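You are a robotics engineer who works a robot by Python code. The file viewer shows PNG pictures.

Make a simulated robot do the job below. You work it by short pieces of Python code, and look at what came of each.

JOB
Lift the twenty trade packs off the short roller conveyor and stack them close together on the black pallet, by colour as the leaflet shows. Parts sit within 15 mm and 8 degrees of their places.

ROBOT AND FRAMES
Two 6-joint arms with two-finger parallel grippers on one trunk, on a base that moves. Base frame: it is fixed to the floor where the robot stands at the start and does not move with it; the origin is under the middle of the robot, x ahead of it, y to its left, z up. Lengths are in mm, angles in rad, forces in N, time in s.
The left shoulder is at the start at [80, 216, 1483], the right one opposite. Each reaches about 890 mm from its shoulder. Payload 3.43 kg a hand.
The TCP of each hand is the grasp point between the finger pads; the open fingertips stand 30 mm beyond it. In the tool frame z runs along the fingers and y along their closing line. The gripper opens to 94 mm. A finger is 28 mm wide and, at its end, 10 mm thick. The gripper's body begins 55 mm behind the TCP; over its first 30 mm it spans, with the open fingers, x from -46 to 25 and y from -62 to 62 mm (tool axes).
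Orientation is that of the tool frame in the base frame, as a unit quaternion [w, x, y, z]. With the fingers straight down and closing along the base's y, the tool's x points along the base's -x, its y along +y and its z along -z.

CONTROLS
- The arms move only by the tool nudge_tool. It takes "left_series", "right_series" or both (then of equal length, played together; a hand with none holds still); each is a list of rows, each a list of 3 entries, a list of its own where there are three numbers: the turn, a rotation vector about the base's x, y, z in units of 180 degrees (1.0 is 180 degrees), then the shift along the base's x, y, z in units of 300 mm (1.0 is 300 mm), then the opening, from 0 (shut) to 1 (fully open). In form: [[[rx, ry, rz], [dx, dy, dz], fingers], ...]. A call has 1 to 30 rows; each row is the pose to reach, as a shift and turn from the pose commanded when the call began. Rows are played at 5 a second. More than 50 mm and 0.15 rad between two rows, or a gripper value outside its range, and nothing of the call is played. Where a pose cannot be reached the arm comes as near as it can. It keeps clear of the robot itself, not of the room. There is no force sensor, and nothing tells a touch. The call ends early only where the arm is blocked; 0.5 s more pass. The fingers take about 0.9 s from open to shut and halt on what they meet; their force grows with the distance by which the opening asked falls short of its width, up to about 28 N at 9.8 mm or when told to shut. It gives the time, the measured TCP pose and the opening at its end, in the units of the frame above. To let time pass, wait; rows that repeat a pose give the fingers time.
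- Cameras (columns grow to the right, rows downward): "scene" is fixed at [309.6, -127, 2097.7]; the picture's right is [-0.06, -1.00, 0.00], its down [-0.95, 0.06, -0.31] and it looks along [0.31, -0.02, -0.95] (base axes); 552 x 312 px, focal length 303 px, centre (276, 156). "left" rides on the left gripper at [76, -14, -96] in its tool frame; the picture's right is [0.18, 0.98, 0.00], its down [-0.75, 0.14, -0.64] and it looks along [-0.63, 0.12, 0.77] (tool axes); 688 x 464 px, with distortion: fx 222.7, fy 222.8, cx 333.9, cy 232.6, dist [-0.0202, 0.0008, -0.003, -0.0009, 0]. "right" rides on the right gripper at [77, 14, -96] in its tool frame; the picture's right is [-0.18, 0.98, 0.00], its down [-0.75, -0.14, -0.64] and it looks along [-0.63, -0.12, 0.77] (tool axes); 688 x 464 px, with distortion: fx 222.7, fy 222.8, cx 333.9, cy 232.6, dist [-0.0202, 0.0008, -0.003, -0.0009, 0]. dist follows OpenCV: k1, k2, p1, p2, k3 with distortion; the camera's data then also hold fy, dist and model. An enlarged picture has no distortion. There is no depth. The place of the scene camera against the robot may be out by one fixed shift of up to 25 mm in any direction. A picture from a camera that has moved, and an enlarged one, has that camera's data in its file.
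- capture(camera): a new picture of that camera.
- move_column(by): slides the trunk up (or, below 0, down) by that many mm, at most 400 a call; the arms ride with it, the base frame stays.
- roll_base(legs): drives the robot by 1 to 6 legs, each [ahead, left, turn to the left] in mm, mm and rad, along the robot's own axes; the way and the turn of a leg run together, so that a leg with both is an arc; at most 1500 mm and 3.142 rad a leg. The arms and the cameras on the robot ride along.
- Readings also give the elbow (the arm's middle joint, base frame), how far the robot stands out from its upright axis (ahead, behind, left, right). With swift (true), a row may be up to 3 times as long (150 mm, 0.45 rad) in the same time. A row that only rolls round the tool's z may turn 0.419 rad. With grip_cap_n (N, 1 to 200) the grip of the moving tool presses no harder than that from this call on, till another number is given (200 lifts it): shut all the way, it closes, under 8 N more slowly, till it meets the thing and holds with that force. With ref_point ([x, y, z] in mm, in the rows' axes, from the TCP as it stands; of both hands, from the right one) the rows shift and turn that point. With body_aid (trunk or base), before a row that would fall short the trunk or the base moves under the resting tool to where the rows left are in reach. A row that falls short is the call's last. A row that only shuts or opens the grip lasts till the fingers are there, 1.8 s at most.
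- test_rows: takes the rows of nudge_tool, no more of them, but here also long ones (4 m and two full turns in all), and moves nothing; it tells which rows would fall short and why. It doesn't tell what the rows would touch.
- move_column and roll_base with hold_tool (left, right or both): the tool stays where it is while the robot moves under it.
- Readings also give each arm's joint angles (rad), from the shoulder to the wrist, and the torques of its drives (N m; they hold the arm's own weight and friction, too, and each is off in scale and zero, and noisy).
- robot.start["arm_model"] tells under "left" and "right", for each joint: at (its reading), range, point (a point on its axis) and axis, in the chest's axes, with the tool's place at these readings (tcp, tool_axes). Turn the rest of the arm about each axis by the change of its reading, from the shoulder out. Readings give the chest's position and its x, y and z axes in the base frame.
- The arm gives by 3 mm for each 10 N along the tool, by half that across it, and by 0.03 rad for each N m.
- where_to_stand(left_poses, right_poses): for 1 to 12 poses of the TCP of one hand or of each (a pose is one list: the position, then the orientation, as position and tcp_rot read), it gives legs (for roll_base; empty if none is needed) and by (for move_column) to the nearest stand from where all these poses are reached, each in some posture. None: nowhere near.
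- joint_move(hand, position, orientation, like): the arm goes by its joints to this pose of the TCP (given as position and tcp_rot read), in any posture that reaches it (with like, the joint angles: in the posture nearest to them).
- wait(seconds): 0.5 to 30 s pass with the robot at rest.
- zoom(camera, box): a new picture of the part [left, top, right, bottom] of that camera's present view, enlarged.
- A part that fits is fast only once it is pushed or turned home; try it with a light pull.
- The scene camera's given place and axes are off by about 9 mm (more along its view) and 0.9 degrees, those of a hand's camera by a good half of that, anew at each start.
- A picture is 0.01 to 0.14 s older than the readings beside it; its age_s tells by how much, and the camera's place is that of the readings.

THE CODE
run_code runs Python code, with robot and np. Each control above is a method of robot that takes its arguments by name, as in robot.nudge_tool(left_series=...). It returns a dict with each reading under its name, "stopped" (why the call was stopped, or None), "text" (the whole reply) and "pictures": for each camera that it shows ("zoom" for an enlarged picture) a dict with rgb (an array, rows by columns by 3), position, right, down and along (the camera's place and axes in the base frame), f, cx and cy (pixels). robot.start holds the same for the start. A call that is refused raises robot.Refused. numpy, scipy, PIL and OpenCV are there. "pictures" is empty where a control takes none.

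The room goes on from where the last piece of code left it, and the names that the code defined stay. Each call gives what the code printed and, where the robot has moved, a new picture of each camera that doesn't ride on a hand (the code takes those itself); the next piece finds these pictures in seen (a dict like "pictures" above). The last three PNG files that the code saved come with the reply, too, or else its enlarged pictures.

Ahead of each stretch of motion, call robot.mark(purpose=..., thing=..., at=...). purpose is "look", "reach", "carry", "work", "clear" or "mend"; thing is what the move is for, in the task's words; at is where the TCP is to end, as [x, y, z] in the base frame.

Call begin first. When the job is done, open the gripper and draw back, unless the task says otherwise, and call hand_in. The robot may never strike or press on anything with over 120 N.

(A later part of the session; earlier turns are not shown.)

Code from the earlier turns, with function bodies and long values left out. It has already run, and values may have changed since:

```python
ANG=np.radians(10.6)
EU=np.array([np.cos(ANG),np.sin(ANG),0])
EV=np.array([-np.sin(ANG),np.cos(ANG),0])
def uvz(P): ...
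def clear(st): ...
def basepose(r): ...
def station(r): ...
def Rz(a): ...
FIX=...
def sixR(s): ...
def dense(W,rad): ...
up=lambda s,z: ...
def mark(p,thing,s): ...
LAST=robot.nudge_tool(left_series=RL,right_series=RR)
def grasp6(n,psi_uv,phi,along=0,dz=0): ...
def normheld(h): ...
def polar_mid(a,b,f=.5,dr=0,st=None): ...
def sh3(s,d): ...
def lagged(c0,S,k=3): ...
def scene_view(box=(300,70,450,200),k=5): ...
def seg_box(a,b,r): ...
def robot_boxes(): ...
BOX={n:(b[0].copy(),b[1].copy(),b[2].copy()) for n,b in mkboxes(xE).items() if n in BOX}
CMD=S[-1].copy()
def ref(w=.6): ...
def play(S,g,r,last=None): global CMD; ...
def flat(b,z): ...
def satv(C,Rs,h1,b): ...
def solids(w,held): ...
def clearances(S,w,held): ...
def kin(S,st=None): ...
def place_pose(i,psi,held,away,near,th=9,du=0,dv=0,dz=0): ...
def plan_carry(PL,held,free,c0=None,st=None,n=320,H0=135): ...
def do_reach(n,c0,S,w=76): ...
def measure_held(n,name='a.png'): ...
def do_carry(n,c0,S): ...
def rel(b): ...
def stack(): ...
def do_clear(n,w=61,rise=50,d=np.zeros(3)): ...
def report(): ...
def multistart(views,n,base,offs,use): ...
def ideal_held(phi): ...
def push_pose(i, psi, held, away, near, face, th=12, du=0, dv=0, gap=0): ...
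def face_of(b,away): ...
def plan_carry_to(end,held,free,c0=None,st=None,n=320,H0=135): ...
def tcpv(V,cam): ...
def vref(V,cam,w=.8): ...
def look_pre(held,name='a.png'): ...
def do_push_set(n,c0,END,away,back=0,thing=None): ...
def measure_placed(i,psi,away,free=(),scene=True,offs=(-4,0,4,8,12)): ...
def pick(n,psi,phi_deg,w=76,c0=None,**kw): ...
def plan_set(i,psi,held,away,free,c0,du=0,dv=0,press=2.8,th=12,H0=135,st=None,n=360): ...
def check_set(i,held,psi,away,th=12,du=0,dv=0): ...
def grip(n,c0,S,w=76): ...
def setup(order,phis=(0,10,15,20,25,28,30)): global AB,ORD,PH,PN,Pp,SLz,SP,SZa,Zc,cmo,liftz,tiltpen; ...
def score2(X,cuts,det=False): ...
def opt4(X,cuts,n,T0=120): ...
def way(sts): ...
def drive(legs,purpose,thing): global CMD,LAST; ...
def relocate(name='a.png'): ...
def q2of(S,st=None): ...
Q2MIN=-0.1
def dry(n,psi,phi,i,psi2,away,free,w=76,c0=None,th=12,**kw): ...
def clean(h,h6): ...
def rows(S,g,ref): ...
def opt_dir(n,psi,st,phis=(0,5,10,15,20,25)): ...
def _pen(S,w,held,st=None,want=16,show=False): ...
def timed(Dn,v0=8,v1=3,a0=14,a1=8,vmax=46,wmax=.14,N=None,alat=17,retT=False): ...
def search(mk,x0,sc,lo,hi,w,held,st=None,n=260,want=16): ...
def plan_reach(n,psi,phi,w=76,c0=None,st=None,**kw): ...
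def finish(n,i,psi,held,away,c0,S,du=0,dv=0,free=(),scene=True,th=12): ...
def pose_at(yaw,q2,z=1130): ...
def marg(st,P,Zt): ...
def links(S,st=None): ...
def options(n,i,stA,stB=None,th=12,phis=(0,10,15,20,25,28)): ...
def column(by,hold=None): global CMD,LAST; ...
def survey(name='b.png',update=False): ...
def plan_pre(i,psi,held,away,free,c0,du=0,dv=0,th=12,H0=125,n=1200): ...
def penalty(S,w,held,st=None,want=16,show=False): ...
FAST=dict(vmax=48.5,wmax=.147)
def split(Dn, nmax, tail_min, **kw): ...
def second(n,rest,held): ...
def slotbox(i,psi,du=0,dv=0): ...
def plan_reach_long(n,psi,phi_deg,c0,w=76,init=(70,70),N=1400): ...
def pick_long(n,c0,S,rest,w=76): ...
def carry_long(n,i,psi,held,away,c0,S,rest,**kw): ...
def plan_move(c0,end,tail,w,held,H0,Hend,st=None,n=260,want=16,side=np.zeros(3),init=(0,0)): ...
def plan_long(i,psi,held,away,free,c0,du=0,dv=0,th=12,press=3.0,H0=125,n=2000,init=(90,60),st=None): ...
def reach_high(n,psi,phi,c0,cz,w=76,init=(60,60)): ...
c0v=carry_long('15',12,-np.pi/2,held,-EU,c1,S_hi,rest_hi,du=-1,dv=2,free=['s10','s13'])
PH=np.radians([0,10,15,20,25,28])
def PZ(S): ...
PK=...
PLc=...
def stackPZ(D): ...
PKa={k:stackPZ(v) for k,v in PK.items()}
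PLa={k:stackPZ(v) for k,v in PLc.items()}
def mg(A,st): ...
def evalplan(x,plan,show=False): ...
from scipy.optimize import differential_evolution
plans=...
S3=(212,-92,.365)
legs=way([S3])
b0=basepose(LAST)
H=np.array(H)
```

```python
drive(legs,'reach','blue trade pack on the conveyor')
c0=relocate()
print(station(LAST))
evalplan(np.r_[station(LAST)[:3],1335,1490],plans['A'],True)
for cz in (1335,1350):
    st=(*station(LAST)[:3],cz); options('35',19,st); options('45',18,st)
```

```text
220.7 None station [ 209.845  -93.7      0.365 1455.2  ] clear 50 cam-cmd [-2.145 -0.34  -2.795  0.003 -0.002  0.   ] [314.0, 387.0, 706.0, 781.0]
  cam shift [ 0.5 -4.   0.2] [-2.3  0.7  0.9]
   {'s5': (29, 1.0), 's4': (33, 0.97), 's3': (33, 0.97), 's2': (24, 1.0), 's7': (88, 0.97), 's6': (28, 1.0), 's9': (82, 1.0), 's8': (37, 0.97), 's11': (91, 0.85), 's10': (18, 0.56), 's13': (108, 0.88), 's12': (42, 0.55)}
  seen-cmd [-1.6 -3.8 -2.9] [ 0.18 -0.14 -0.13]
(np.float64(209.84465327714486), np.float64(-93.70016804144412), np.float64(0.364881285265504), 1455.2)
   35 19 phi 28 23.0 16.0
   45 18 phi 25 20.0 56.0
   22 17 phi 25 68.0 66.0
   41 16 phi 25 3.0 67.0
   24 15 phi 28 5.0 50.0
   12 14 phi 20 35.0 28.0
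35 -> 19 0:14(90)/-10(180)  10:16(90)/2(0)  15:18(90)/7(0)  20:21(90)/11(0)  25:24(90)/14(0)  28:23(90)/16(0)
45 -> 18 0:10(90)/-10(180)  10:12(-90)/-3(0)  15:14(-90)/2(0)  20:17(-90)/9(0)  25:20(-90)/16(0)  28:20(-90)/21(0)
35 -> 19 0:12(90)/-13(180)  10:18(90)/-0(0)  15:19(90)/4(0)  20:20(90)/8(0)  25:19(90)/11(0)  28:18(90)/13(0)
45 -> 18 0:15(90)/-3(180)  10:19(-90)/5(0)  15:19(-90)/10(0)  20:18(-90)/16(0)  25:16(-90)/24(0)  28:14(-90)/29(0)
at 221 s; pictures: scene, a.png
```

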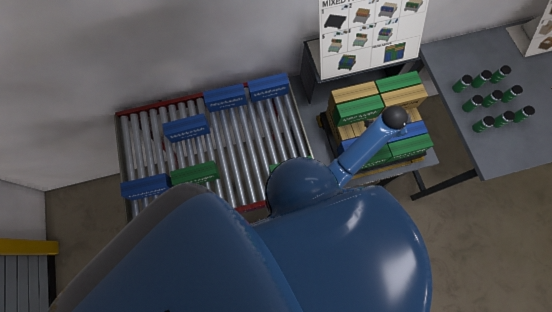

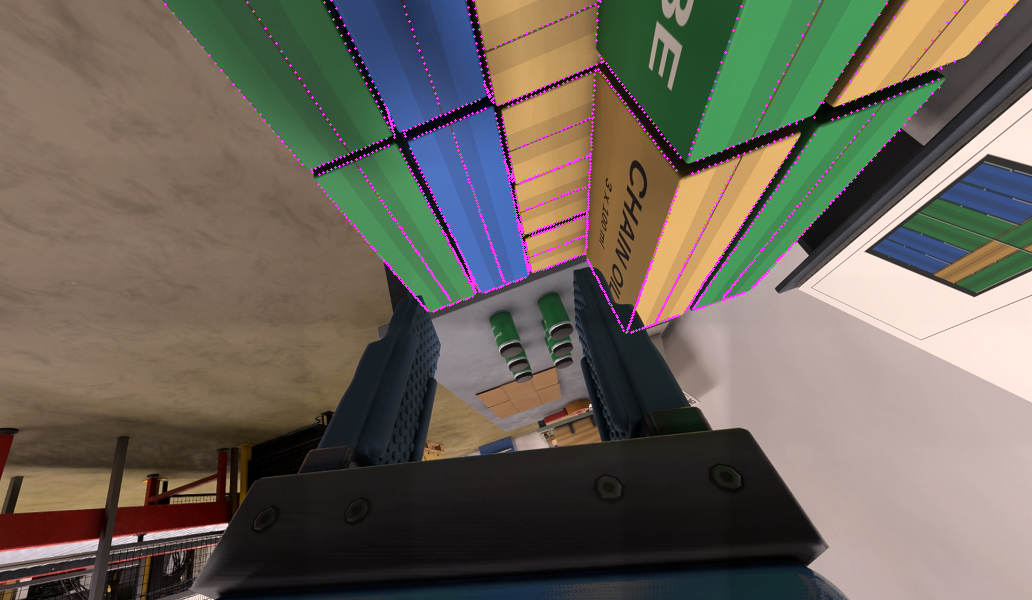

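```python
for cz in (1300,1320,1340):
    st=(*station(LAST)[:3],cz)
    print(cz,'35',marg(st,*PKa['35']).min(-1).round().T.tolist(),'19',marg(st,*PLa[19]).min(-1).round().T.tolist())
G,S=reach_high('35',np.pi/2,25,c0,1340,init=(40,40))
print(np.c_[[uvz(s[:3]) for s in S],np.degrees(S[:,3:]),kin(S)[0],kin(S)[2]*100].round(0)[1::3])
```

```text
1300 35 [[-4.0, -2.0, 1.0, 4.0, 8.0, 11.0], [-4.0, -4.0, -2.0, 0.0, -2.0, -6.0]] 19 [[-7.0, 6.0, 11.0, 15.0, 19.0, 21.0], [-7.0, -21.0, -29.0, -37.0, -46.0, -51.0]]
1320 35 [[6.0, 8.0, 10.0, 14.0, 18.0, 20.0], [6.0, 6.0, 7.0, 0.0, -7.0, -12.0]] 19 [[-9.0, 4.0, 9.0, 13.0, 16.0, 18.0], [-9.0, -23.0, -31.0, -39.0, -48.0, -54.0]]
1340 35 [[15.0, 18.0, 20.0, 23.0, 22.0, 21.0], [15.0, 6.0, 1.0, -6.0, -13.0, -18.0]] 19 [[-11.0, 1.0, 6.0, 10.0, 13.0, 15.0], [-11.0, -26.0, -34.0, -42.0, -51.0, -57.0]]
25
  q2>=0.16 q4<=2.08 links 59  pen=0.0 d<=644 wrist<=1.81 yaw -1.46..-0.33 near: []
every row is in reach
[[ 601. -725. 1092.  -74.   11.   28.  455.  167.]
 [ 640. -663. 1094.  -50.    9.   28.  428.  174.]
 [ 693. -582. 1092.  -26.    7.   27.  411.  178.]
 [ 755. -490. 1088.   -2.    5.   27.  415.  181.]
 [ 821. -394. 1083.   23.    4.   27.  446.  180.]
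 [ 881. -306. 1082.   47.    2.   27.  499.  180.]
 [ 931. -231. 1084.   71.    1.   26.  563.  179.]
 [ 970. -173. 1090.   93.    0.   25.  625.  176.]]
at 221 s; pictures: scene
```

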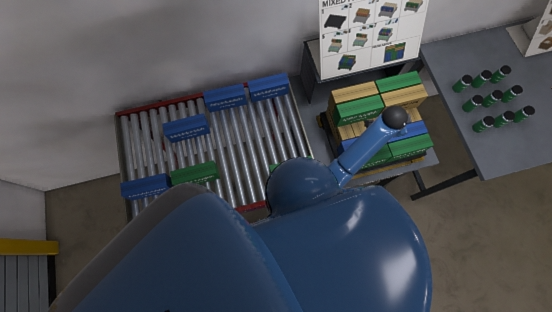

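```python
mark('reach','blue trade pack on the conveyor',G); play(S,76,c0); column(1340-LAST['chest position'][2]); c0=relocate()
print(uvz((c0-G)[:3]).round(1))
held,c0=grip('35',c0,timed(dense([c0,up(G,25),G],[15])))
S,rest=plan_long(19,0,held,None,EV*.5-EU*.8,c0,du=-3,dv=1,press=2.0,init=(0,0),H0=135)
print('rest',None if rest is None else len(rest))
```

```text
t=226.8 stopped=None w=75.9 err uvz=[2.6 6.  0.4] ang=[-0.06  0.03 -0.03] reading-cam=[-0.5 -1.3 -2.1] chest z=1455.2 q=[0.323, 0.866, 0.0, 0.901, 0.44, -1.724, -1.433]
228.7 None [ 211.711  -90.794    0.365 1341.4  ] [ 1.795  5.407  0.192 -0.001  0.001 -0.001] [753.0, 387.0, 707.0, 471.0] [-673.0, 167.0]
  cam shift [-0.2 -0.6  0.3] [0.2 1.1 1.4]
   {'12': (27, 0.81), '24': (36, 0.92), '22': (107, 0.92), '35': (78, 1.0)}
  seen-cmd [2.6 4.4 0.5] [-0.1  -0.02 -0.08]
[ 2.6  4.4 43.9]
 t=231.2 stopped=None w=54.8 err uvz=[-0.8 -0.3 -1.4] ang=[-0.1   0.02  0.3 ] reading-cam=[ 0.2 -1.1 -0.4] chest z=1341.4 q=[0.332, 0.843, 0.0, 0.806, 0.44, -1.62, -1.491]
  cam shift [-0.4  0.1  1. ] [-0.5  1.3  1.6]
  3dof: lateral 0.5 along 9.0 top below tcp 10.1 pitch 25.25 yaw -0.02 roll -0.09
  6dof: lateral -0.3 along 9.4 top below tcp 11.3 pitch 25.16 yaw 0.06 roll 0.46
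  moved [-1.4  1.3  0. ] (55, 0.73) (68, 0.94)
  seen - aim [-0.9 -0.2 -0.4]
 carry 30 37
  q2>=0.37 q4<=2.43 links 45  pen=72.3 d<=666 wrist<=2.03 yaw -1.82..-0.31 near: [(-0.6, 'pack', 'conv', 0), (4.9, 'pack', 's4', 100), (4.9, 'pack', 's5', 100), (4.9, 'pack', 's7', 100), (4.9, 'pack', 's9', 100), (6.6, 'pack', 's13', 100)]
every row is in reach
[[ 978. -152.  962.  100.   -1.   26.  640.  170.]
 [ 959. -118. 1075.  104.  -11.   34.  580.  187.]
 [ 946. -125. 1129.   99.  -15.   38.  540.  191.]
 [ 917. -209. 1159.   76.  -18.   41.  456.  191.]
 [ 858. -324. 1181.   50.  -21.   44.  368.  196.]
 [ 776. -443. 1181.   32.  -22.   46.  316.  201.]
 [ 683. -553. 1164.   22.  -21.   45.  318.  202.]
 [ 595. -667. 1145.   14.  -19.   43.  379.  202.]
 [ 541. -794. 1137.    9.  -12.   37.  498.  201.]
 [ 568. -883. 1153.   10.   -2.   27.  624.  196.]
 [ 576. -899. 1115.   11.   -0.   25.  649.  185.]
 [ 585. -905. 1054.   11.    0.   25.  663.  169.]]
rest 55
at 231 s; pictures: scene, a.png, c.png
```

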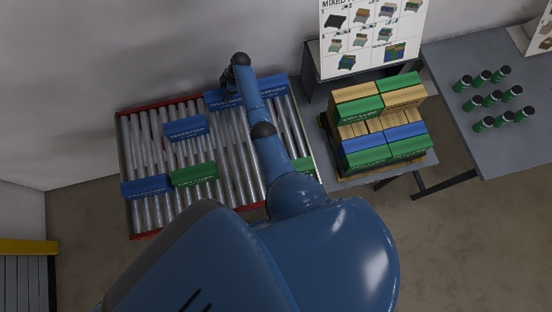

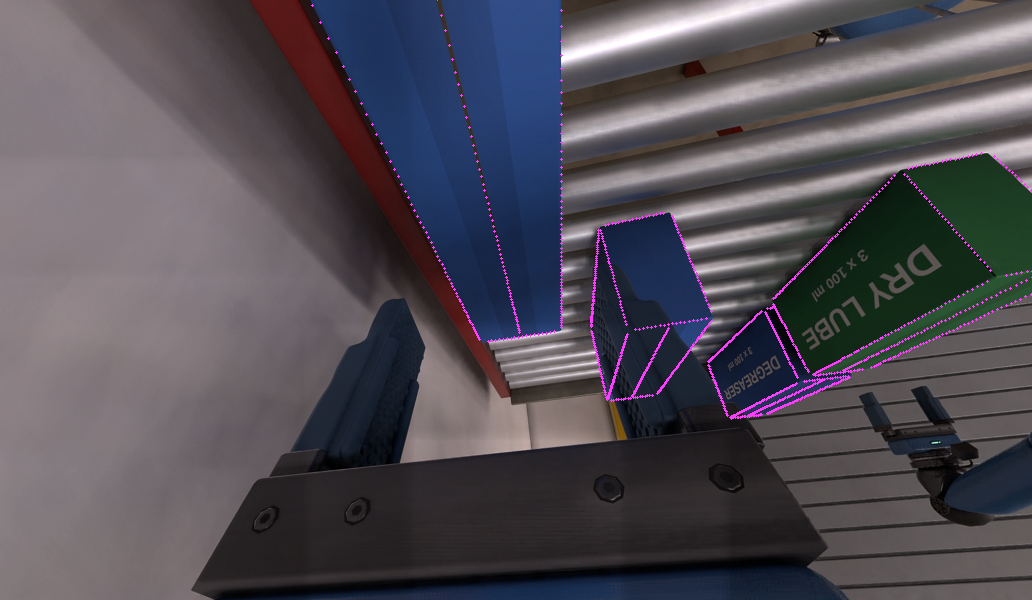

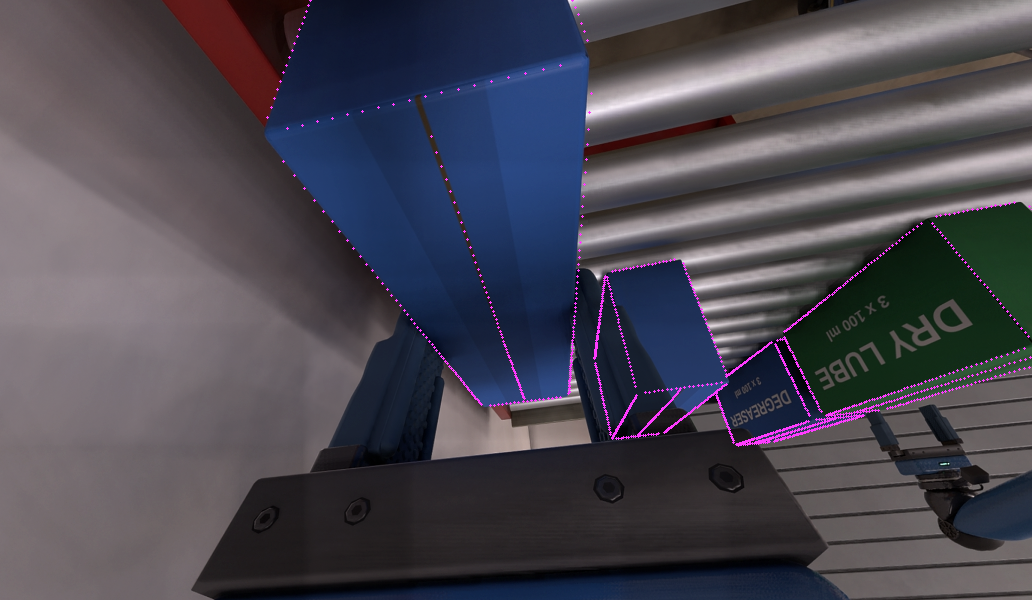

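```python
cands=[]
for init in [(-40,-90),(30,-60),(90,20)]:
    cands.append(plan_long(19,0,held,None,EV*.8-EU*.6,c0,du=-3,dv=1,press=2.0,init=init,H0=125,n=2500))
```

```text
 carry 27 31
  q2>=-0.02 q4<=2.53 links 36  pen=221.1 d<=666 wrist<=2.06 yaw -1.84..-0.33 near: [(-0.6, 'pack', 'conv', 0), (3.3, 'pack', 's5', 100), (3.3, 'pack', 's7', 100), (3.3, 'pack', 's9', 100), (3.9, 'pack', 's4', 100), (6.1, 'pack', 's13', 100)]
right hand would fall short: row 12, 13, 14, 15, 16, 17, 18, 19, 20, 21, 22, 23, 24, 25, 26, 27 (row 12: joint 5 at its end (1 is at the shoulder); short by 50.0 mm and 0.122 rad; another posture of the arm reaches the last pose; with body_aid the robot looks for a place from which the rows are in reach)
[[ 977. -152.  961.  100.   -2.   27.  637.  170.]
 [ 955. -134. 1040.   99.  -12.   34.  569.  179.]
 [ 891. -222. 1055.   87.   -9.   39.  495.  193.]
 [ 798. -332. 1058.   69.   -6.   42.  411.  203.]
 [ 686. -424. 1062.   47.   -8.   43.  326.  205.]
 [ 569. -506. 1067.   23.  -14.   42.  276.  205.]
 [ 519. -639. 1071.    9.  -13.   38.  355.  206.]
 [ 548. -780. 1073.    9.   -6.   31.  509.  201.]
 [ 578. -889. 1073.   10.   -0.   26.  642.  181.]
 [ 586. -905. 1049.   11.    0.   25.  664.  168.]]
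 carry 30 34
  q2>=-0.00 q4<=2.53 links 43  pen=276.7 d<=666 wrist<=2.07 yaw -1.84..-0.33 near: [(-0.6, 'pack', 'conv', 0), (3.2, 'pack', 's5', 100), (3.2, 'pack', 's7', 100), (3.2, 'pack', 's9', 100), (3.9, 'pack', 's4', 100), (6.1, 'pack', 's13', 100), (10.8, 'pack', 's12', 65)]
right hand would fall short: row 10, 11, 12, 13, 14, 15, 16, 17, 18, 19, 20, 21, 22, 23, 24, 25, 26, 27, 28, 29 (row 10: joint 5 at its end (1 is at the shoulder); short by 37.0 mm and 0.035 rad; another posture of the arm reaches the last pose; with body_aid the robot looks for a place from which the rows are in reach)
[[ 978. -155.  961.  100.   -1.   26.  642.  170.]
 [ 964. -143. 1073.  106.  -10.   32.  588.  190.]
 [ 941. -182. 1116.  107.  -15.   37.  554.  199.]
 [ 876. -295. 1107.   96.  -17.   42.  493.  206.]
 [ 773. -390. 1094.   75.  -18.   44.  401.  207.]
 [ 663. -446. 1081.   50.  -19.   44.  310.  205.]
 [ 565. -514. 1071.   27.  -18.   42.  280.  206.]
 [ 520. -643. 1066.   11.  -13.   37.  365.  207.]
 [ 550. -781. 1069.   10.   -6.   31.  514.  201.]
 [ 578. -889. 1072.   11.   -0.   26.  642.  180.]
 [ 586. -905. 1049.   11.    0.   25.  664.  168.]]
 carry 30 35
  q2>=0.31 q4<=2.46 links 35  pen=38.0 d<=666 wrist<=2.01 yaw -1.75..-0.33 near: [(-0.6, 'pack', 'conv', 0), (4.4, 'pack', 's4', 100), (4.4, 'pack', 's5', 100), (4.4, 'pack', 's7', 100), (4.4, 'pack', 's9', 100), (6.3, 'pack', 's13', 100)]
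every row is in reach
[[ 981. -155.  962.   99.   -1.   26.  641.  169.]
 [ 985. -145. 1075.   93.  -11.   34.  583.  178.]
 [ 921. -205. 1124.   73.  -17.   40.  463.  184.]
 [ 829. -315. 1141.   49.  -20.   43.  344.  191.]
 [ 756. -438. 1160.   32.  -22.   45.  300.  198.]
 [ 701. -571. 1180.   20.  -22.   45.  335.  201.]
 [ 659. -709. 1200.   12.  -20.   44.  426.  196.]
 [ 611. -840. 1212.    7.  -16.   40.  538.  190.]
 [ 576. -875. 1193.    9.   -5.   30.  601.  199.]
 [ 575. -890. 1105.   11.    0.   25.  641.  187.]
 [ 582. -899. 1065.   11.    0.   25.  655.  175.]
 [ 588. -907. 1039.   11.    0.   25.  667.  164.]]
at 231 s; pictures: scene
```

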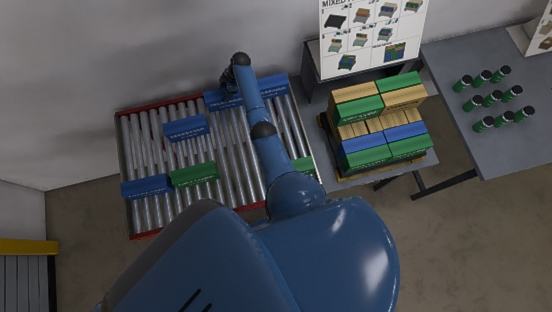

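```python
def plan_lifted(i,psi,held,away,free,c0,dz,**kw):
    st=list(station(LAST)); st[3]+=dz; return plan_long(i,psi,held,away,free,up(c0,dz),st=tuple(st),**kw)
for dz in (45,):
    for init in [(20,-60),(70,20)]:
        cands.append(plan_lifted(19,0,held,None,EV*.8-EU*.6,c0,dz,du=-3,dv=1,press=2.0,init=init,H0=85,n=2000))
for cz in (1370,1385,1400):
    st=(*station(LAST)[:3],cz); options('45',19,st); options('45',18,st)
```

```text
carry 29 29
  q2>=0.24 q4<=2.38 links 60  pen=0.0 d<=675 wrist<=1.96 yaw -1.74..-0.33 near: [(4.8, 'pack', 's4', 100), (4.8, 'pack', 's5', 100), (4.8, 'pack', 's7', 100), (4.8, 'pack', 's9', 100), (6.4, 'pack', 's13', 100)]
[[ 970. -157. 1004.   99.   -1.   26.  632.  172.]
 [ 887. -179. 1093.   94.  -12.   35.  491.  192.]
 [ 819. -279. 1131.   72.  -18.   39.  381.  195.]
 [ 759. -408. 1154.   48.  -21.   42.  327.  196.]
 [ 707. -541. 1175.   29.  -22.   43.  339.  196.]
 [ 667. -678. 1191.   17.  -20.   42.  414.  194.]
 [ 616. -811. 1196.    9.  -12.   35.  528.  193.]
 [ 571. -882. 1144.   11.   -0.   25.  631.  189.]
 [ 582. -899. 1067.   11.    0.   25.  662.  165.]
 [ 588. -907. 1039.   11.    0.   25.  677.  151.]]
 carry 30 35
  q2>=0.24 q4<=2.44 links 58  pen=0.1 d<=675 wrist<=1.97 yaw -1.74..-0.28 near: [(3.3, 'pack', 's5', 100), (3.3, 'pack', 's7', 100), (3.3, 'pack', 's9', 100), (3.9, 'pack', 's4', 100), (6.1, 'pack', 's13', 100)]
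[[ 987. -148. 1004.   99.   -2.   27.  647.  165.]
 [1018. -104. 1068.   97.  -13.   35.  632.  156.]
 [ 943. -108. 1135.   83.  -19.   41.  504.  167.]
 [ 856. -205. 1166.   66.  -22.   43.  377.  182.]
 [ 789. -333. 1172.   50.  -22.   44.  314.  192.]
 [ 730. -466. 1170.   36.  -21.   44.  314.  196.]
 [ 673. -600. 1168.   23.  -19.   43.  364.  196.]
 [ 617. -735. 1168.   11.  -15.   39.  453.  193.]
 [ 575. -856. 1169.   10.   -3.   28.  592.  197.]
 [ 578. -894. 1093.   11.    0.   25.  651.  174.]
 [ 584. -902. 1059.   11.    0.   25.  667.  161.]
 [ 588. -907. 1039.   11.    0.   25.  677.  151.]]
45 -> 19 0:10(90)/-18(180)  10:14(-90)/-6(0)  15:14(-90)/-1(0)  20:13(-90)/2(0)  25:11(-90)/5(0)  28:9(-90)/6(0)
45 -> 18 0:10(90)/9(180)  10:14(-90)/16(0)  15:14(-90)/22(0)  20:13(-90)/28(0)  25:11(-90)/35(0)  28:9(-90)/40(0)
45 -> 19 0:5(90)/-21(180)  10:8(-90)/-9(0)  15:9(-90)/-4(0)  20:7(-90)/-1(0)  25:5(-90)/2(0)  28:3(-90)/3(0)
45 -> 18 0:5(90)/17(180)  10:8(-90)/25(0)  15:9(-90)/30(0)  20:7(-90)/36(0)  25:5(-90)/43(0)  28:3(-90)/47(0)
45 -> 19 0:-1(90)/-24(180)  10:3(-90)/-12(0)  15:3(-90)/-8(0)  20:1(-90)/-4(0)  25:-1(-90)/-2(0)  28:-3(-90)/-1(0)
45 -> 18 0:-1(90)/26(180)  10:3(-90)/33(0)  15:3(-90)/38(0)  20:1(-90)/44(0)  25:-1(-90)/51(0)  28:-3(-90)/49(0)
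at 231 s; pictures: none, as the robot has not moved
```

```python
S,rest=cands[3]
mark('carry','blue trade pack to its place on the pallet',S[-1]); off0=c0-CMD; column(45); c1=CMD+off0
print(LAST['right_gripper_width']); r=robot.test_rows(right_series=rows(S,0,c1))['text']; print(r)
if r.startswith('every row is in reach'):
    do_carry('35',c1,S); pr,off=check_set(19,held,0,None,du=-3,dv=1)
```

```text
232.4 None [ 213.401  -92.636    0.365 1384.8  ] [ 0.367  0.235  0.762 -0.002  0.003  0.003] [740.0, 387.0, 707.0, 476.0] [-718.0, 122.0]
54.8
every row is in reach
 t=238.5 stopped=None w=54.9 err uvz=[ 0.5 -1.1  1.7] ang=[0.16 0.01 0.06] reading-cam=[ 1.2  0.5 -0.6] chest z=1385.4 q=[1.726, 1.087, 0.0, 0.525, 0.431, -1.52, -1.365]
  cam shift [ 0.6 -0.6 -0.2] [0.2 0.7 0.5]
  in hand: along 9.3 top 11.6 pitch 25.06 roll 0.04
  off aim [ 1.2 -1.8 -0.4] [-0.04 -0.06  0.14] pressed by 1.6 {'h': (70, 0.94), 's4': (21, 0.76), 's3': (32, 0.75), 's2': (34, 0.76), 's1': (32, 0.75), 's0': (17, 0.88), 's7': (50, 0.76), 's6': (46, 0.85), 's9': (15, 1.0), 's8': (7, 1.0), 's10': (13, 0.92), 's13': (22, 0.95), 's12': (68, 0.81)}
  clearances when open {('pack', 's5'): 0.7, ('pack', 's4'): 5.9, ('pack', 's7'): 0.6, ('pack', 's9'): 0.6, ('pack', 's13'): 4.7} torques [0.68, 26.29, -0.05, 7.96, 0.5, 0.05, 0.09]
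at 239 s; pictures: scene, c.png
```

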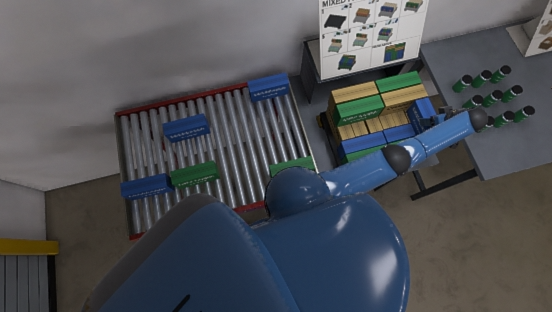

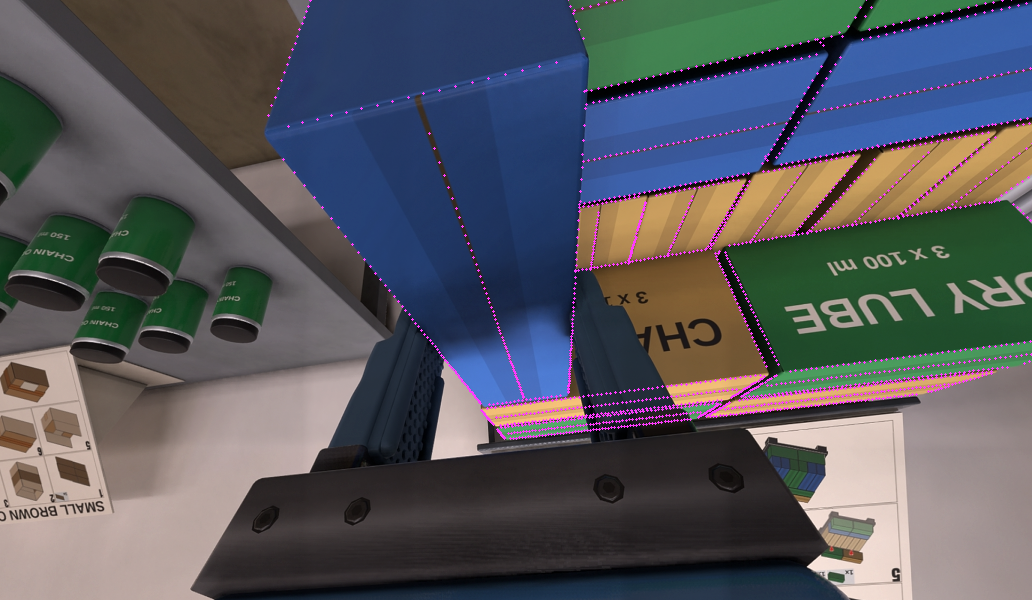

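```python
do_clear('35',76,rise=52); vs,cams=measure_placed(19,0,EV,['s13'],offs=(-4,0,4)); c0v=vref(vs[0],cams[0])
st=station(LAST); print('45',marg(st,*PKa['45']).min(-1).round().T.tolist())
print('18 hi',marg((*st[:3],1490),*PLa[18]).min(-1).round().T.tolist(),'18 lo',marg(st,*PLa[18]).min(-1).round().T.tolist())
S,rest=plan_reach_long('45',-np.pi/2,15,c0v,init=(60,60),N=2000)
print(np.c_[[uvz(s[:3]) for s in S],np.degrees(S[:,3:]),kin(S)[0],kin(S)[2]*100].round(0)[1::3], rest is None)
```

```text
t=240.7 stopped=None w=75.9 err uvz=[-1.  -1.9  0.8] ang=[ 0.15 -0.09  0.02] reading-cam=[0.4 2.2 0.3] chest z=1385.3 q=[1.726, 1.087, 0.0, 0.686, 0.433, -1.667, -1.299]
  cam shift [ 1.6 -0.2  0.6] [-1.3  0.3  0.6]
  cam shift [-0.5 -0.4 -0.5] [0.1 0.3 0.5]
   {'P': (29, 0.93), 's19': (128, 0.95), 's13': (208, 1.0)}
  s5: du +0.5 dv +0.1 yaw -0.1;  s4: du +0.6 dv +0.2 yaw -0.1;  s3: du +1.6 dv -4.5 yaw -0.0;  s2: du -1.0 dv -6.9 yaw +0.1;  s1: du +0.1 dv -1.5 yaw -0.0;  s0: du -0.7 dv -3.9 yaw +0.1;  s7: du +2.8 dv -0.5 yaw -0.1;  s6: du +0.8 dv +0.4 yaw +0.1;  s9: du +2.5 dv +1.2 yaw +0.2;  s8: du +2.6 dv +0.4 yaw +0.1;  s11: du +0.6 dv -1.4 yaw -0.1;  s10: du +0.2 dv +0.7 yaw -0.1;  s13: du -2.3 dv -1.2 yaw +0.2;  s12: du -3.2 dv +0.9 yaw +0.4;  s19: du +2.7 dv -1.3 yaw +0.2;
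45 [[4.0, -2.0, -7.0, -13.0, -19.0, -24.0], [4.0, 8.0, 8.0, 7.0, 5.0, 3.0]]
18 hi [[58.0, 72.0, 74.0, 65.0, 55.0, 49.0], [58.0, 42.0, 32.0, 21.0, 9.0, 2.0]] 18 lo [[17.0, 24.0, 30.0, 36.0, 43.0, 47.0], [17.0, 10.0, 8.0, 7.0, 6.0, 7.0]]
 reach 45 20 20
  q2>=0.41 q4<=1.99 links 55  pen=0.0 d<=672 wrist<=1.97 yaw -1.72..-0.41 near: [(9.0, 'tipA', '45', 96), (9.6, 'finA', '45', 99), (9.6, 'finB', '45', 99), (9.8, 'tipB', '45', 98)]
every row is in reach
[[ 608. -866. 1093.    5.   -0.   25.  623.  179.]
 [ 673. -740. 1093.   -9.   -0.   25.  512.  191.]
 [ 743. -613. 1093.  -23.   -0.   25.  443.  196.]
 [ 821. -492. 1080.  -39.    0.   24.  452.  197.]
 [ 913. -398. 1026.  -61.    0.   20.  558.  188.]
 [ 981. -347.  970.  -79.    0.   15.  655.  164.]
 [ 983. -346.  930.  -79.    0.   15.  672.  149.]] True
at 241 s; pictures: scene, a.png, b.png
```

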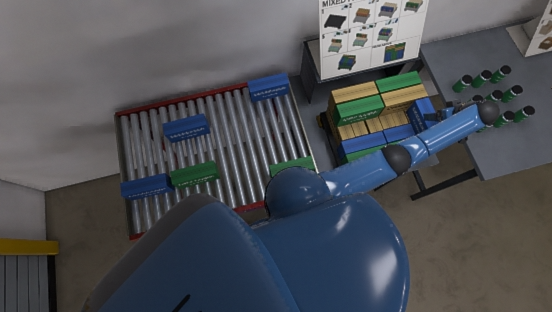

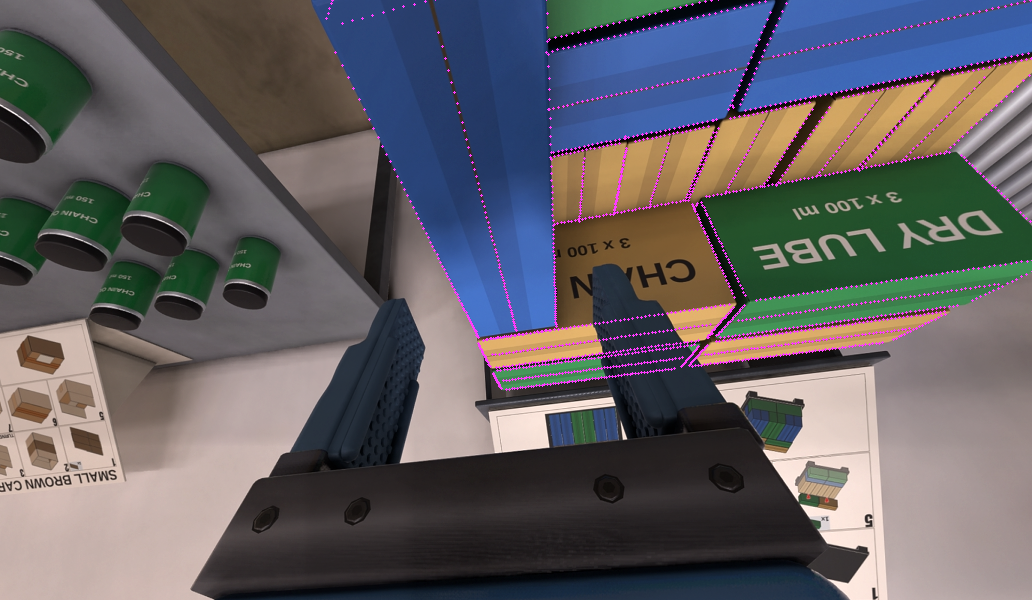

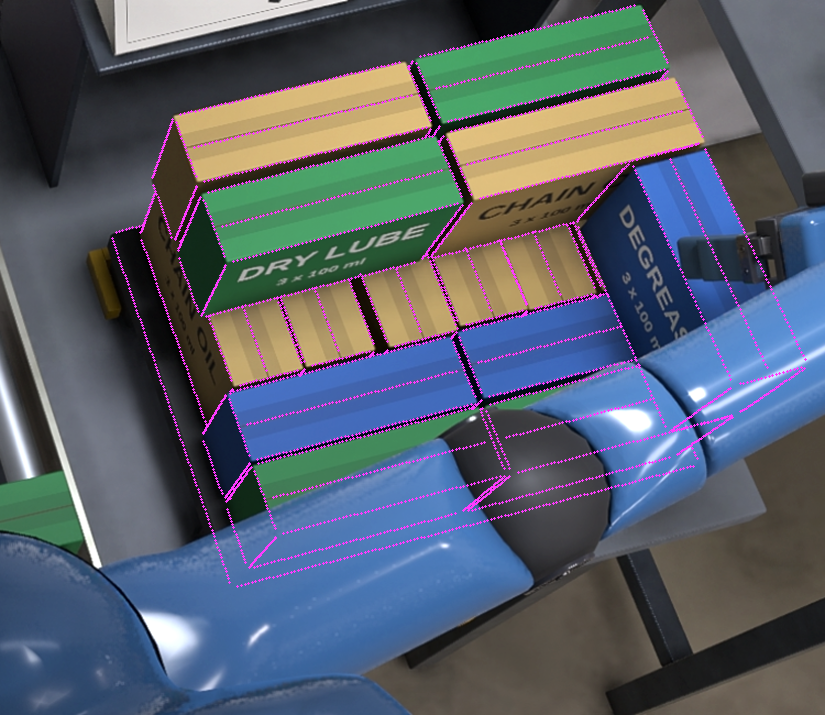

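```python
held,c0=pick_long('45',c0v,S,rest)
BOX['s19']=slotbox(19,0,-1.8,-1); B=survey()
```

```text
t=246.7 stopped=None w=54.7 err uvz=[-3.8  1.4 -1.1] ang=[0.16 0.13 0.11] reading-cam=[1.9 1.8 0.1] chest z=1385.2 q=[0.407, 0.881, 0.0, 0.628, -0.265, -1.499, 1.541]
  cam shift [ 0.5 -1.   1.5] [ 0.6 -1.7  0.9]
  3dof: lateral -0.1 along 5.5 top below tcp 8.9 pitch 15.15 yaw -0.05 roll 0.14
  6dof: lateral 0.9 along 6.3 top below tcp 10.6 pitch 15.84 yaw -0.28 roll -1.49
  moved [-3.1 -0.6  0. ] (39, 0.92) (56, 0.91)
  seen - aim [-2.5  0.2  0.3]
  cam shift [-0.1  0.1 -0. ] [ 0.3  0.4 -0.1]
  s5: +0.5 +0.8 -0.0 (8, 1.0);  s4: +0.7 +1.0 -0.1 (32, 1.0);  s3: +1.7 -3.9 -0.0 (33, 1.0);  s2: -0.8 -6.2 +0.2 (33, 1.0);  s1: +0.2 -0.9 -0.0 (33, 1.0);  s0: -0.6 -3.2 +0.1 (69, 0.99);  s7: +2.8 +0.2 -0.1 (60, 1.0);  s6: +0.8 +1.0 +0.1 (128, 0.99);  s9: +2.4 +1.9 +0.2 (110, 0.99);  s8: +2.6 +1.1 +0.1 (166, 1.0);  s11: +0.5 -0.8 +0.1 (96, 1.0);  s10: +0.7 +1.5 -0.3 (129, 0.97);  s13: -2.2 -0.5 +0.1 (126, 0.98);  s12: -2.8 +1.7 +0.3 (166, 0.99);  s19: -3.1 -1.3 +0.3 (166, 0.99);(103, 0.98)
at 247 s; pictures: scene, c.png, b.png
```

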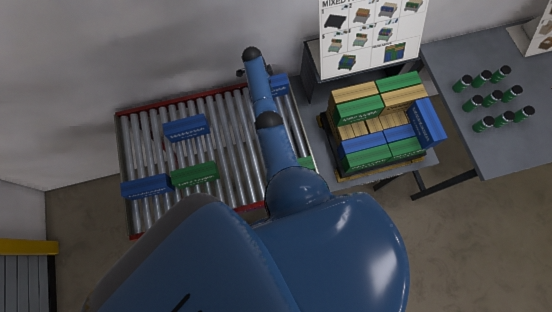

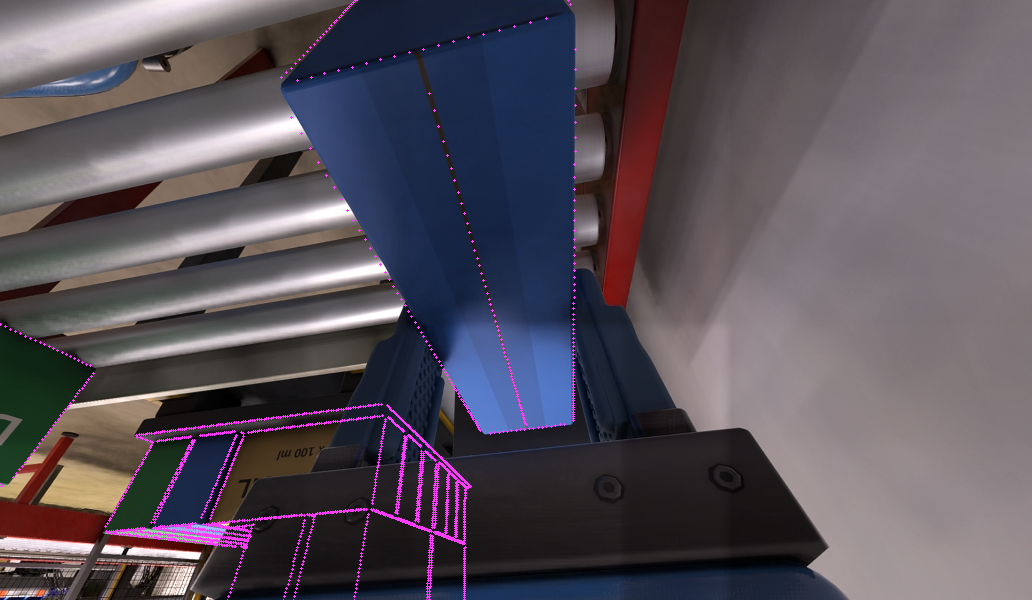

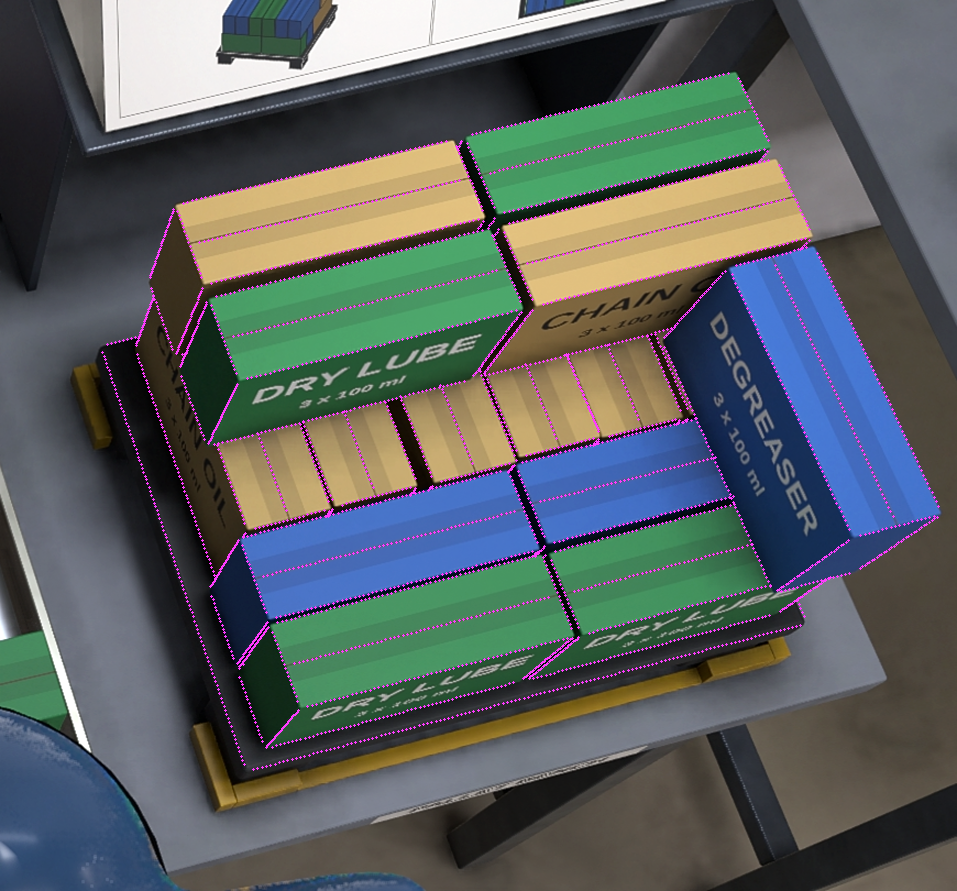

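```python
BOX['s19']=slotbox(19,0,-3.0,-1.8)
print(held, ideal_held(np.radians(15)))
dz=1490-LAST['chest position'][2]; cands=[]
for init in [(-80,-80),(0,0)]:
    cands.append(plan_lifted(18,0,held,EV,EV-.6*EU,c0,dz,du=-2.5,dv=1.5,press=2.8,init=init,H0=40,n=2000))
```

```text
(array([ 9.275,  0.   , 58.619]), array([[-0.   , -0.966, -0.26 ],
       [-1.   ,  0.   ,  0.   ],
       [ 0.   ,  0.26 , -0.966]])) (array([10.564,  0.   , 56.927]), array([[-0.   , -0.966, -0.259],
       [-1.   ,  0.   ,  0.   ],
       [ 0.   ,  0.259, -0.966]]))
 carry 22 22
  q2>=-0.10 q4<=2.26 links 58  pen=0.0 d<=668 wrist<=1.96 yaw -1.62..-0.41 near: [(4.0, 'pack', 's3', 100), (4.0, 'pack', 's7', 100), (4.0, 'pack', 's9', 100), (4.4, 'pack', 's4', 100), (5.5, 'pack', 's13', 100), (10.3, 'pack', 's19', 100)]
[[ 953. -353. 1039.  -76.   -1.   15.  641.  164.]
 [ 833. -386. 1051.  -61.   -4.   15.  528.  189.]
 [ 697. -432. 1063.  -43.   -7.   14.  412.  196.]
 [ 588. -519. 1076.  -21.  -10.   13.  359.  190.]
 [ 562. -659. 1080.   -2.  -12.   14.  435.  183.]
 [ 566. -771. 1079.    9.  -12.   15.  533.  171.]
 [ 589. -819. 1055.   11.  -12.   15.  592.  155.]]
 carry 22 22
  q2>=0.07 q4<=2.31 links 58  pen=0.0 d<=668 wrist<=1.96 yaw -1.63..-0.41 near: [(4.0, 'pack', 's3', 100), (4.0, 'pack', 's7', 100), (4.0, 'pack', 's9', 100), (4.3, 'pack', 's4', 100), (5.5, 'pack', 's13', 100), (10.3, 'pack', 's19', 100)]
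[[ 954. -349. 1048.  -74.   -1.   16.  638.  166.]
 [ 843. -379. 1094.  -54.   -5.   21.  508.  192.]
 [ 729. -455. 1135.  -33.   -8.   25.  381.  194.]
 [ 639. -565. 1158.  -16.   -9.   26.  348.  192.]
 [ 576. -692. 1153.    2.  -11.   20.  433.  196.]
 [ 570. -786. 1104.   11.  -12.   15.  538.  176.]
 [ 589. -819. 1055.   11.  -12.   15.  592.  155.]]
at 247 s; pictures: none, as the robot has not moved
```

```python
S,rest=cands[0]
mark('carry','blue trade pack to its place on the pallet',S[-1]); off0=c0-CMD; column(dz); c1=CMD+off0
print(LAST['right_gripper_width'])
c0v=carry_long('45',18,0,held,EV,c1,S,rest,du=-2.5,dv=1.5,free=['s19'])
```

```text
248.6 None [ 211.932  -91.242    0.365 1489.6  ] [-2.024  1.139  2.051  0.004  0.001  0.002] [704.0, 387.0, 707.0, 543.0] [-822.0, 18.0]
54.7
 t=253.4 stopped=None w=54.7 err uvz=[-0.1  1.1  3.7] ang=[0.07 0.35 0.03] reading-cam=[ 0.1  1.7 -2.6] chest z=1490.2 q=[1.609, 0.567, 0.0, 1.216, 0.187, -1.508, -1.258]
  cam shift [ 0.4 -1.2 -1.9] [0.8 0.4 0.1]
  in hand: along 6.0 top 10.2 pitch 15.10 roll -1.34
  off aim [ 0.5  0.2 -1. ] [ 0.32 -0.07  0.06] pressed by 1.9 {'h': (59, 0.97), 's3': (12, 1.0), 's2': (32, 1.0), 's1': (32, 0.69), 's0': (30, 0.67), 's7': (24, 1.0), 's6': (68, 1.0), 's9': (16, 1.0), 's8': (31, 0.94), 's12': (34, 0.71), 's19': (67, 0.79)}
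  clearances when open {('pack', 's4'): 0.6, ('pack', 's3'): 0.3, ('pack', 's7'): 0.2, ('pack', 's9'): 0.1, ('pack', 's13'): 4.6} torques [0.57, 21.3, 0.11, 7.55, 0.3, 0.53, 0.0]
 t=256.0 stopped=None w=60.6 err uvz=[ 0.7  0.4 -0. ] ang=[ 0.15 -0.19 -0.1 ] reading-cam=[ 1.   1.7 -0.2] chest z=1490.2 q=[1.606, 0.59, 0.0, 1.333, 0.182, -1.639, -1.23]
  cam shift [ 1.4 -0.6 -0.1] [-0.4  0.3 -1.5]
  cam shift [-0.5 -0.4 -0.4] [0.2 0.2 0.7]
   {'P': (39, 0.95), 's18': (110, 0.92), 's19': (98, 0.92)}
  s5: du +0.5 dv +0.1 yaw -0.1;  s4: du +0.6 dv +0.2 yaw -0.1;  s3: du +1.6 dv -4.5 yaw -0.0;  s2: du -1.0 dv -6.9 yaw +0.1;  s1: du +0.1 dv -1.5 yaw -0.0;  s0: du -0.7 dv -3.9 yaw +0.1;  s7: du +2.8 dv -0.5 yaw -0.1;  s6: du +0.8 dv +0.4 yaw +0.1;  s9: du +2.5 dv +1.2 yaw +0.2;  s8: du +2.6 dv +0.4 yaw +0.1;  s11: du +0.6 dv -1.4 yaw -0.1;  s10: du +0.2 dv +0.7 yaw -0.1;  s13: du -2.3 dv -1.2 yaw +0.2;  s12: du -3.2 dv +0.9 yaw +0.4;  s19: du -2.9 dv -1.6 yaw +0.3;  s18: du +2.4 dv +1.6 yaw +0.2;
at 256 s; pictures: scene, c.png, a.png, b.png
```

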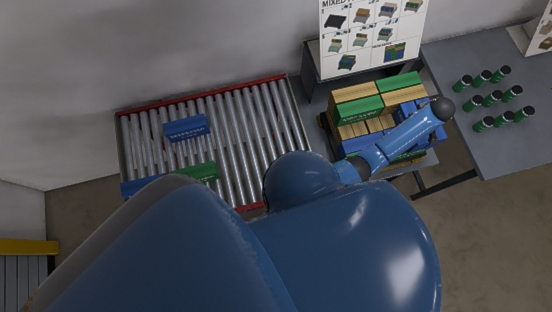

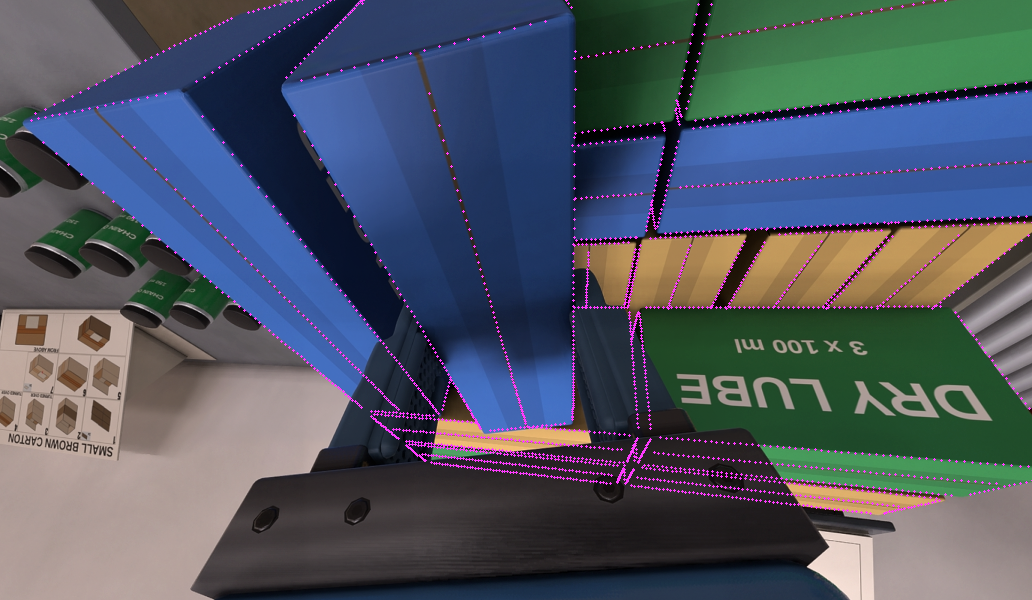

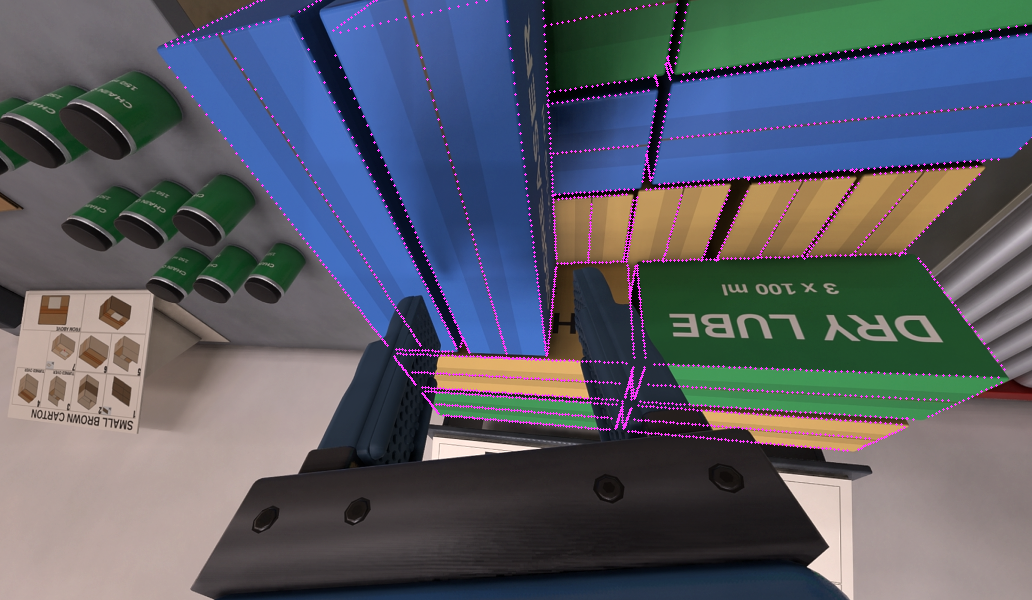

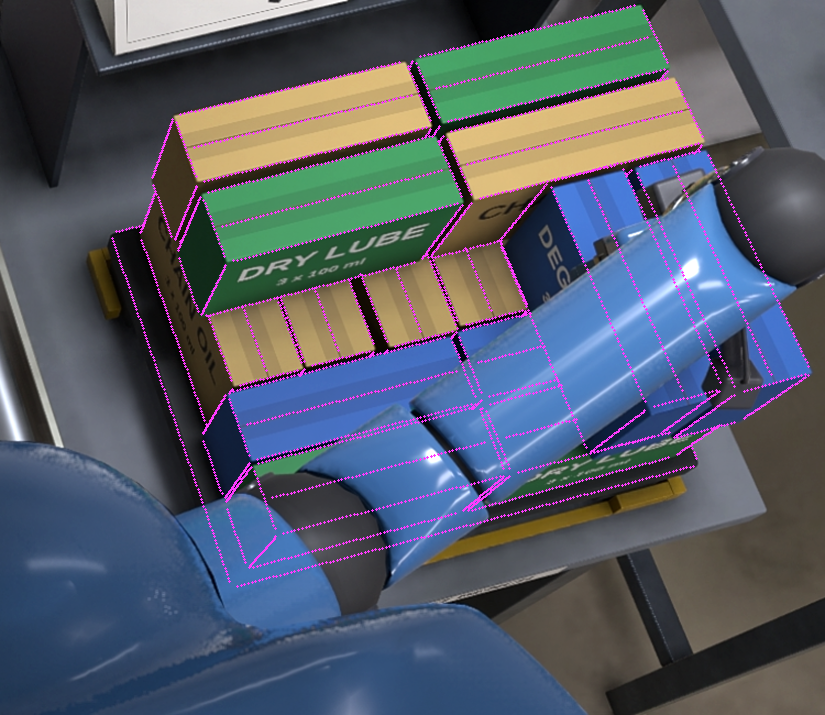

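```python
BOX['s18']=slotbox(18,0,-2.2,1.4)
st=station(LAST); print('41',marg(st,*PKa['41']).min(-1).round().T.tolist(),'22',marg(st,*PKa['22']).min(-1).round().T.tolist())
print('17',marg(st,*PLa[17]).min(-1).round().T.tolist())
for phi in (15,25):
    S,rest=plan_reach_long('41',-np.pi/2,phi,c0v,init=(0,0),N=1200)
    print(np.c_[[uvz(s[:3]) for s in S],np.degrees(S[:,3:]),kin(S)[0],kin(S)[2]*100,q2of(S)*100].round(0)[1::3], rest is None)
```

```text
41 [[-22.0, -32.0, -43.0, -53.0, -63.0, -69.0], [-22.0, -19.0, -14.0, -1.0, 5.0, 4.0]] 22 [[1.0, 25.0, 39.0, 53.0, 68.0, 77.0], [1.0, -22.0, -32.0, -41.0, -48.0, -52.0]]
17 [[49.0, 61.0, 68.0, 75.0, 64.0, 58.0], [49.0, 37.0, 32.0, 28.0, 24.0, 22.0]]
 reach 41 16 16
  q2>=-0.39 q4<=2.24 links 155  pen=0.0 d<=582 wrist<=1.84 yaw -1.61..-0.48 near: [(9.6, 'finA', '41', 99), (9.6, 'finB', '41', 99), (9.8, 'tipA', '41', 97), (9.8, 'tipB', '41', 95)]
right hand would fall short: row 10, 11, 12, 13, 14, 15, 16 (row 10: the arm would meet the robot's body; short by 44.0 mm and 0.157 rad; no clear posture reaches the last pose from here; it does with the base 0.0 mm ahead and 100.0 to the left; it does with the tool turned by [-0.035, 0.244, -0.07] rad about the base axes; with body_aid the robot looks for a place from which the rows are in reach)
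[[ 592. -778. 1090.    3.  -12.   15.  540.  170.   47.]
 [ 591. -640. 1074.  -22.  -10.   15.  435.  180.   13.]
 [ 588. -501. 1049.  -46.   -7.   15.  372.  184.  -15.]
 [ 583. -386. 1001.  -70.   -3.   15.  371.  180.  -34.]
 [ 578. -342.  952.  -81.    0.   15.  404.  169.  -39.]] True
 reach 41 16 16
  q2>=-0.40 q4<=2.25 links 144  pen=0.0 d<=582 wrist<=1.73 yaw -1.61..-0.31 near: [(9.6, 'finA', '41', 99), (9.6, 'finB', '41', 99), (9.8, 'tipA', '41', 97), (9.8, 'tipB', '41', 95)]
right hand would fall short: row 8, 9, 10, 11, 12, 13, 14, 15, 16 (row 8: the arm would meet the robot's body; short by 15.0 mm and 0.052 rad; another posture of the arm reaches the last pose; with body_aid the robot looks for a place from which the rows are in reach)
[[ 592. -777. 1087.    3.  -11.   16.  542.  169.   47.]
 [ 591. -641. 1065.  -22.   -7.   20.  434.  172.    9.]
 [ 586. -503. 1037.  -47.   -5.   22.  367.  164.  -24.]
 [ 581. -386.  993.  -71.   -2.   24.  376.  168.  -39.]
 [ 579. -339.  954.  -81.    0.   25.  412.  171.  -39.]] True
at 256 s; pictures: scene
```

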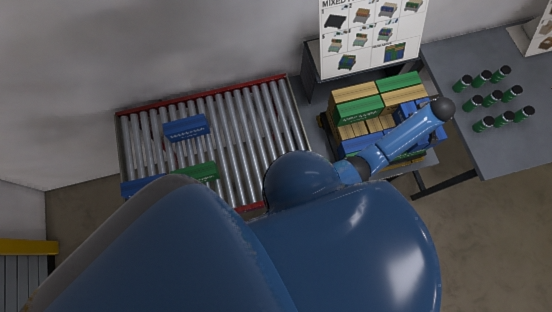

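```python
def tr(Sx,c): return robot.test_rows(right_series=rows(np.array(Sx),76,c))['text']
for phi in (20,25,28,32):
    G=grasp6('41',-np.pi/2,np.radians(phi),dz=.7)
    W1=sh3(up(G,160),EU*110-EV*150); W2=sh3(up(G,120),EU*80); W3=up(G,50)
    A=np.array([W1,W2,W3,up(G,25),G]); k=kin(A)
    print(phi,'yaw',k[1].round(2),'q2',q2of(A).round(2),tr(A,c0v))
```

```text
20 yaw [-0.81 -0.38 -0.39 -0.39 -0.39] q2 [ 0.12 -0.11 -0.39 -0.39 -0.39] right hand would fall short: row 2 (row 2: joint 5 at its end (1 is at the shoulder); short by 20.0 mm and 0.0 rad; another posture of the arm reaches the last pose; with body_aid the robot looks for a place from which the rows are in reach)
25 yaw [-0.76 -0.32 -0.31 -0.31 -0.31] q2 [ 0.09 -0.11 -0.38 -0.39 -0.39] every row is in reach
28 yaw [-0.74 -0.29 -0.26 -0.26 -0.26] q2 [ 0.08 -0.11 -0.38 -0.38 -0.38] every row is in reach
32 yaw [-0.7  -0.24 -0.2  -0.2  -0.2 ] q2 [ 0.06 -0.11 -0.38 -0.38 -0.37] every row is in reach
at 256 s; pictures: scene
```

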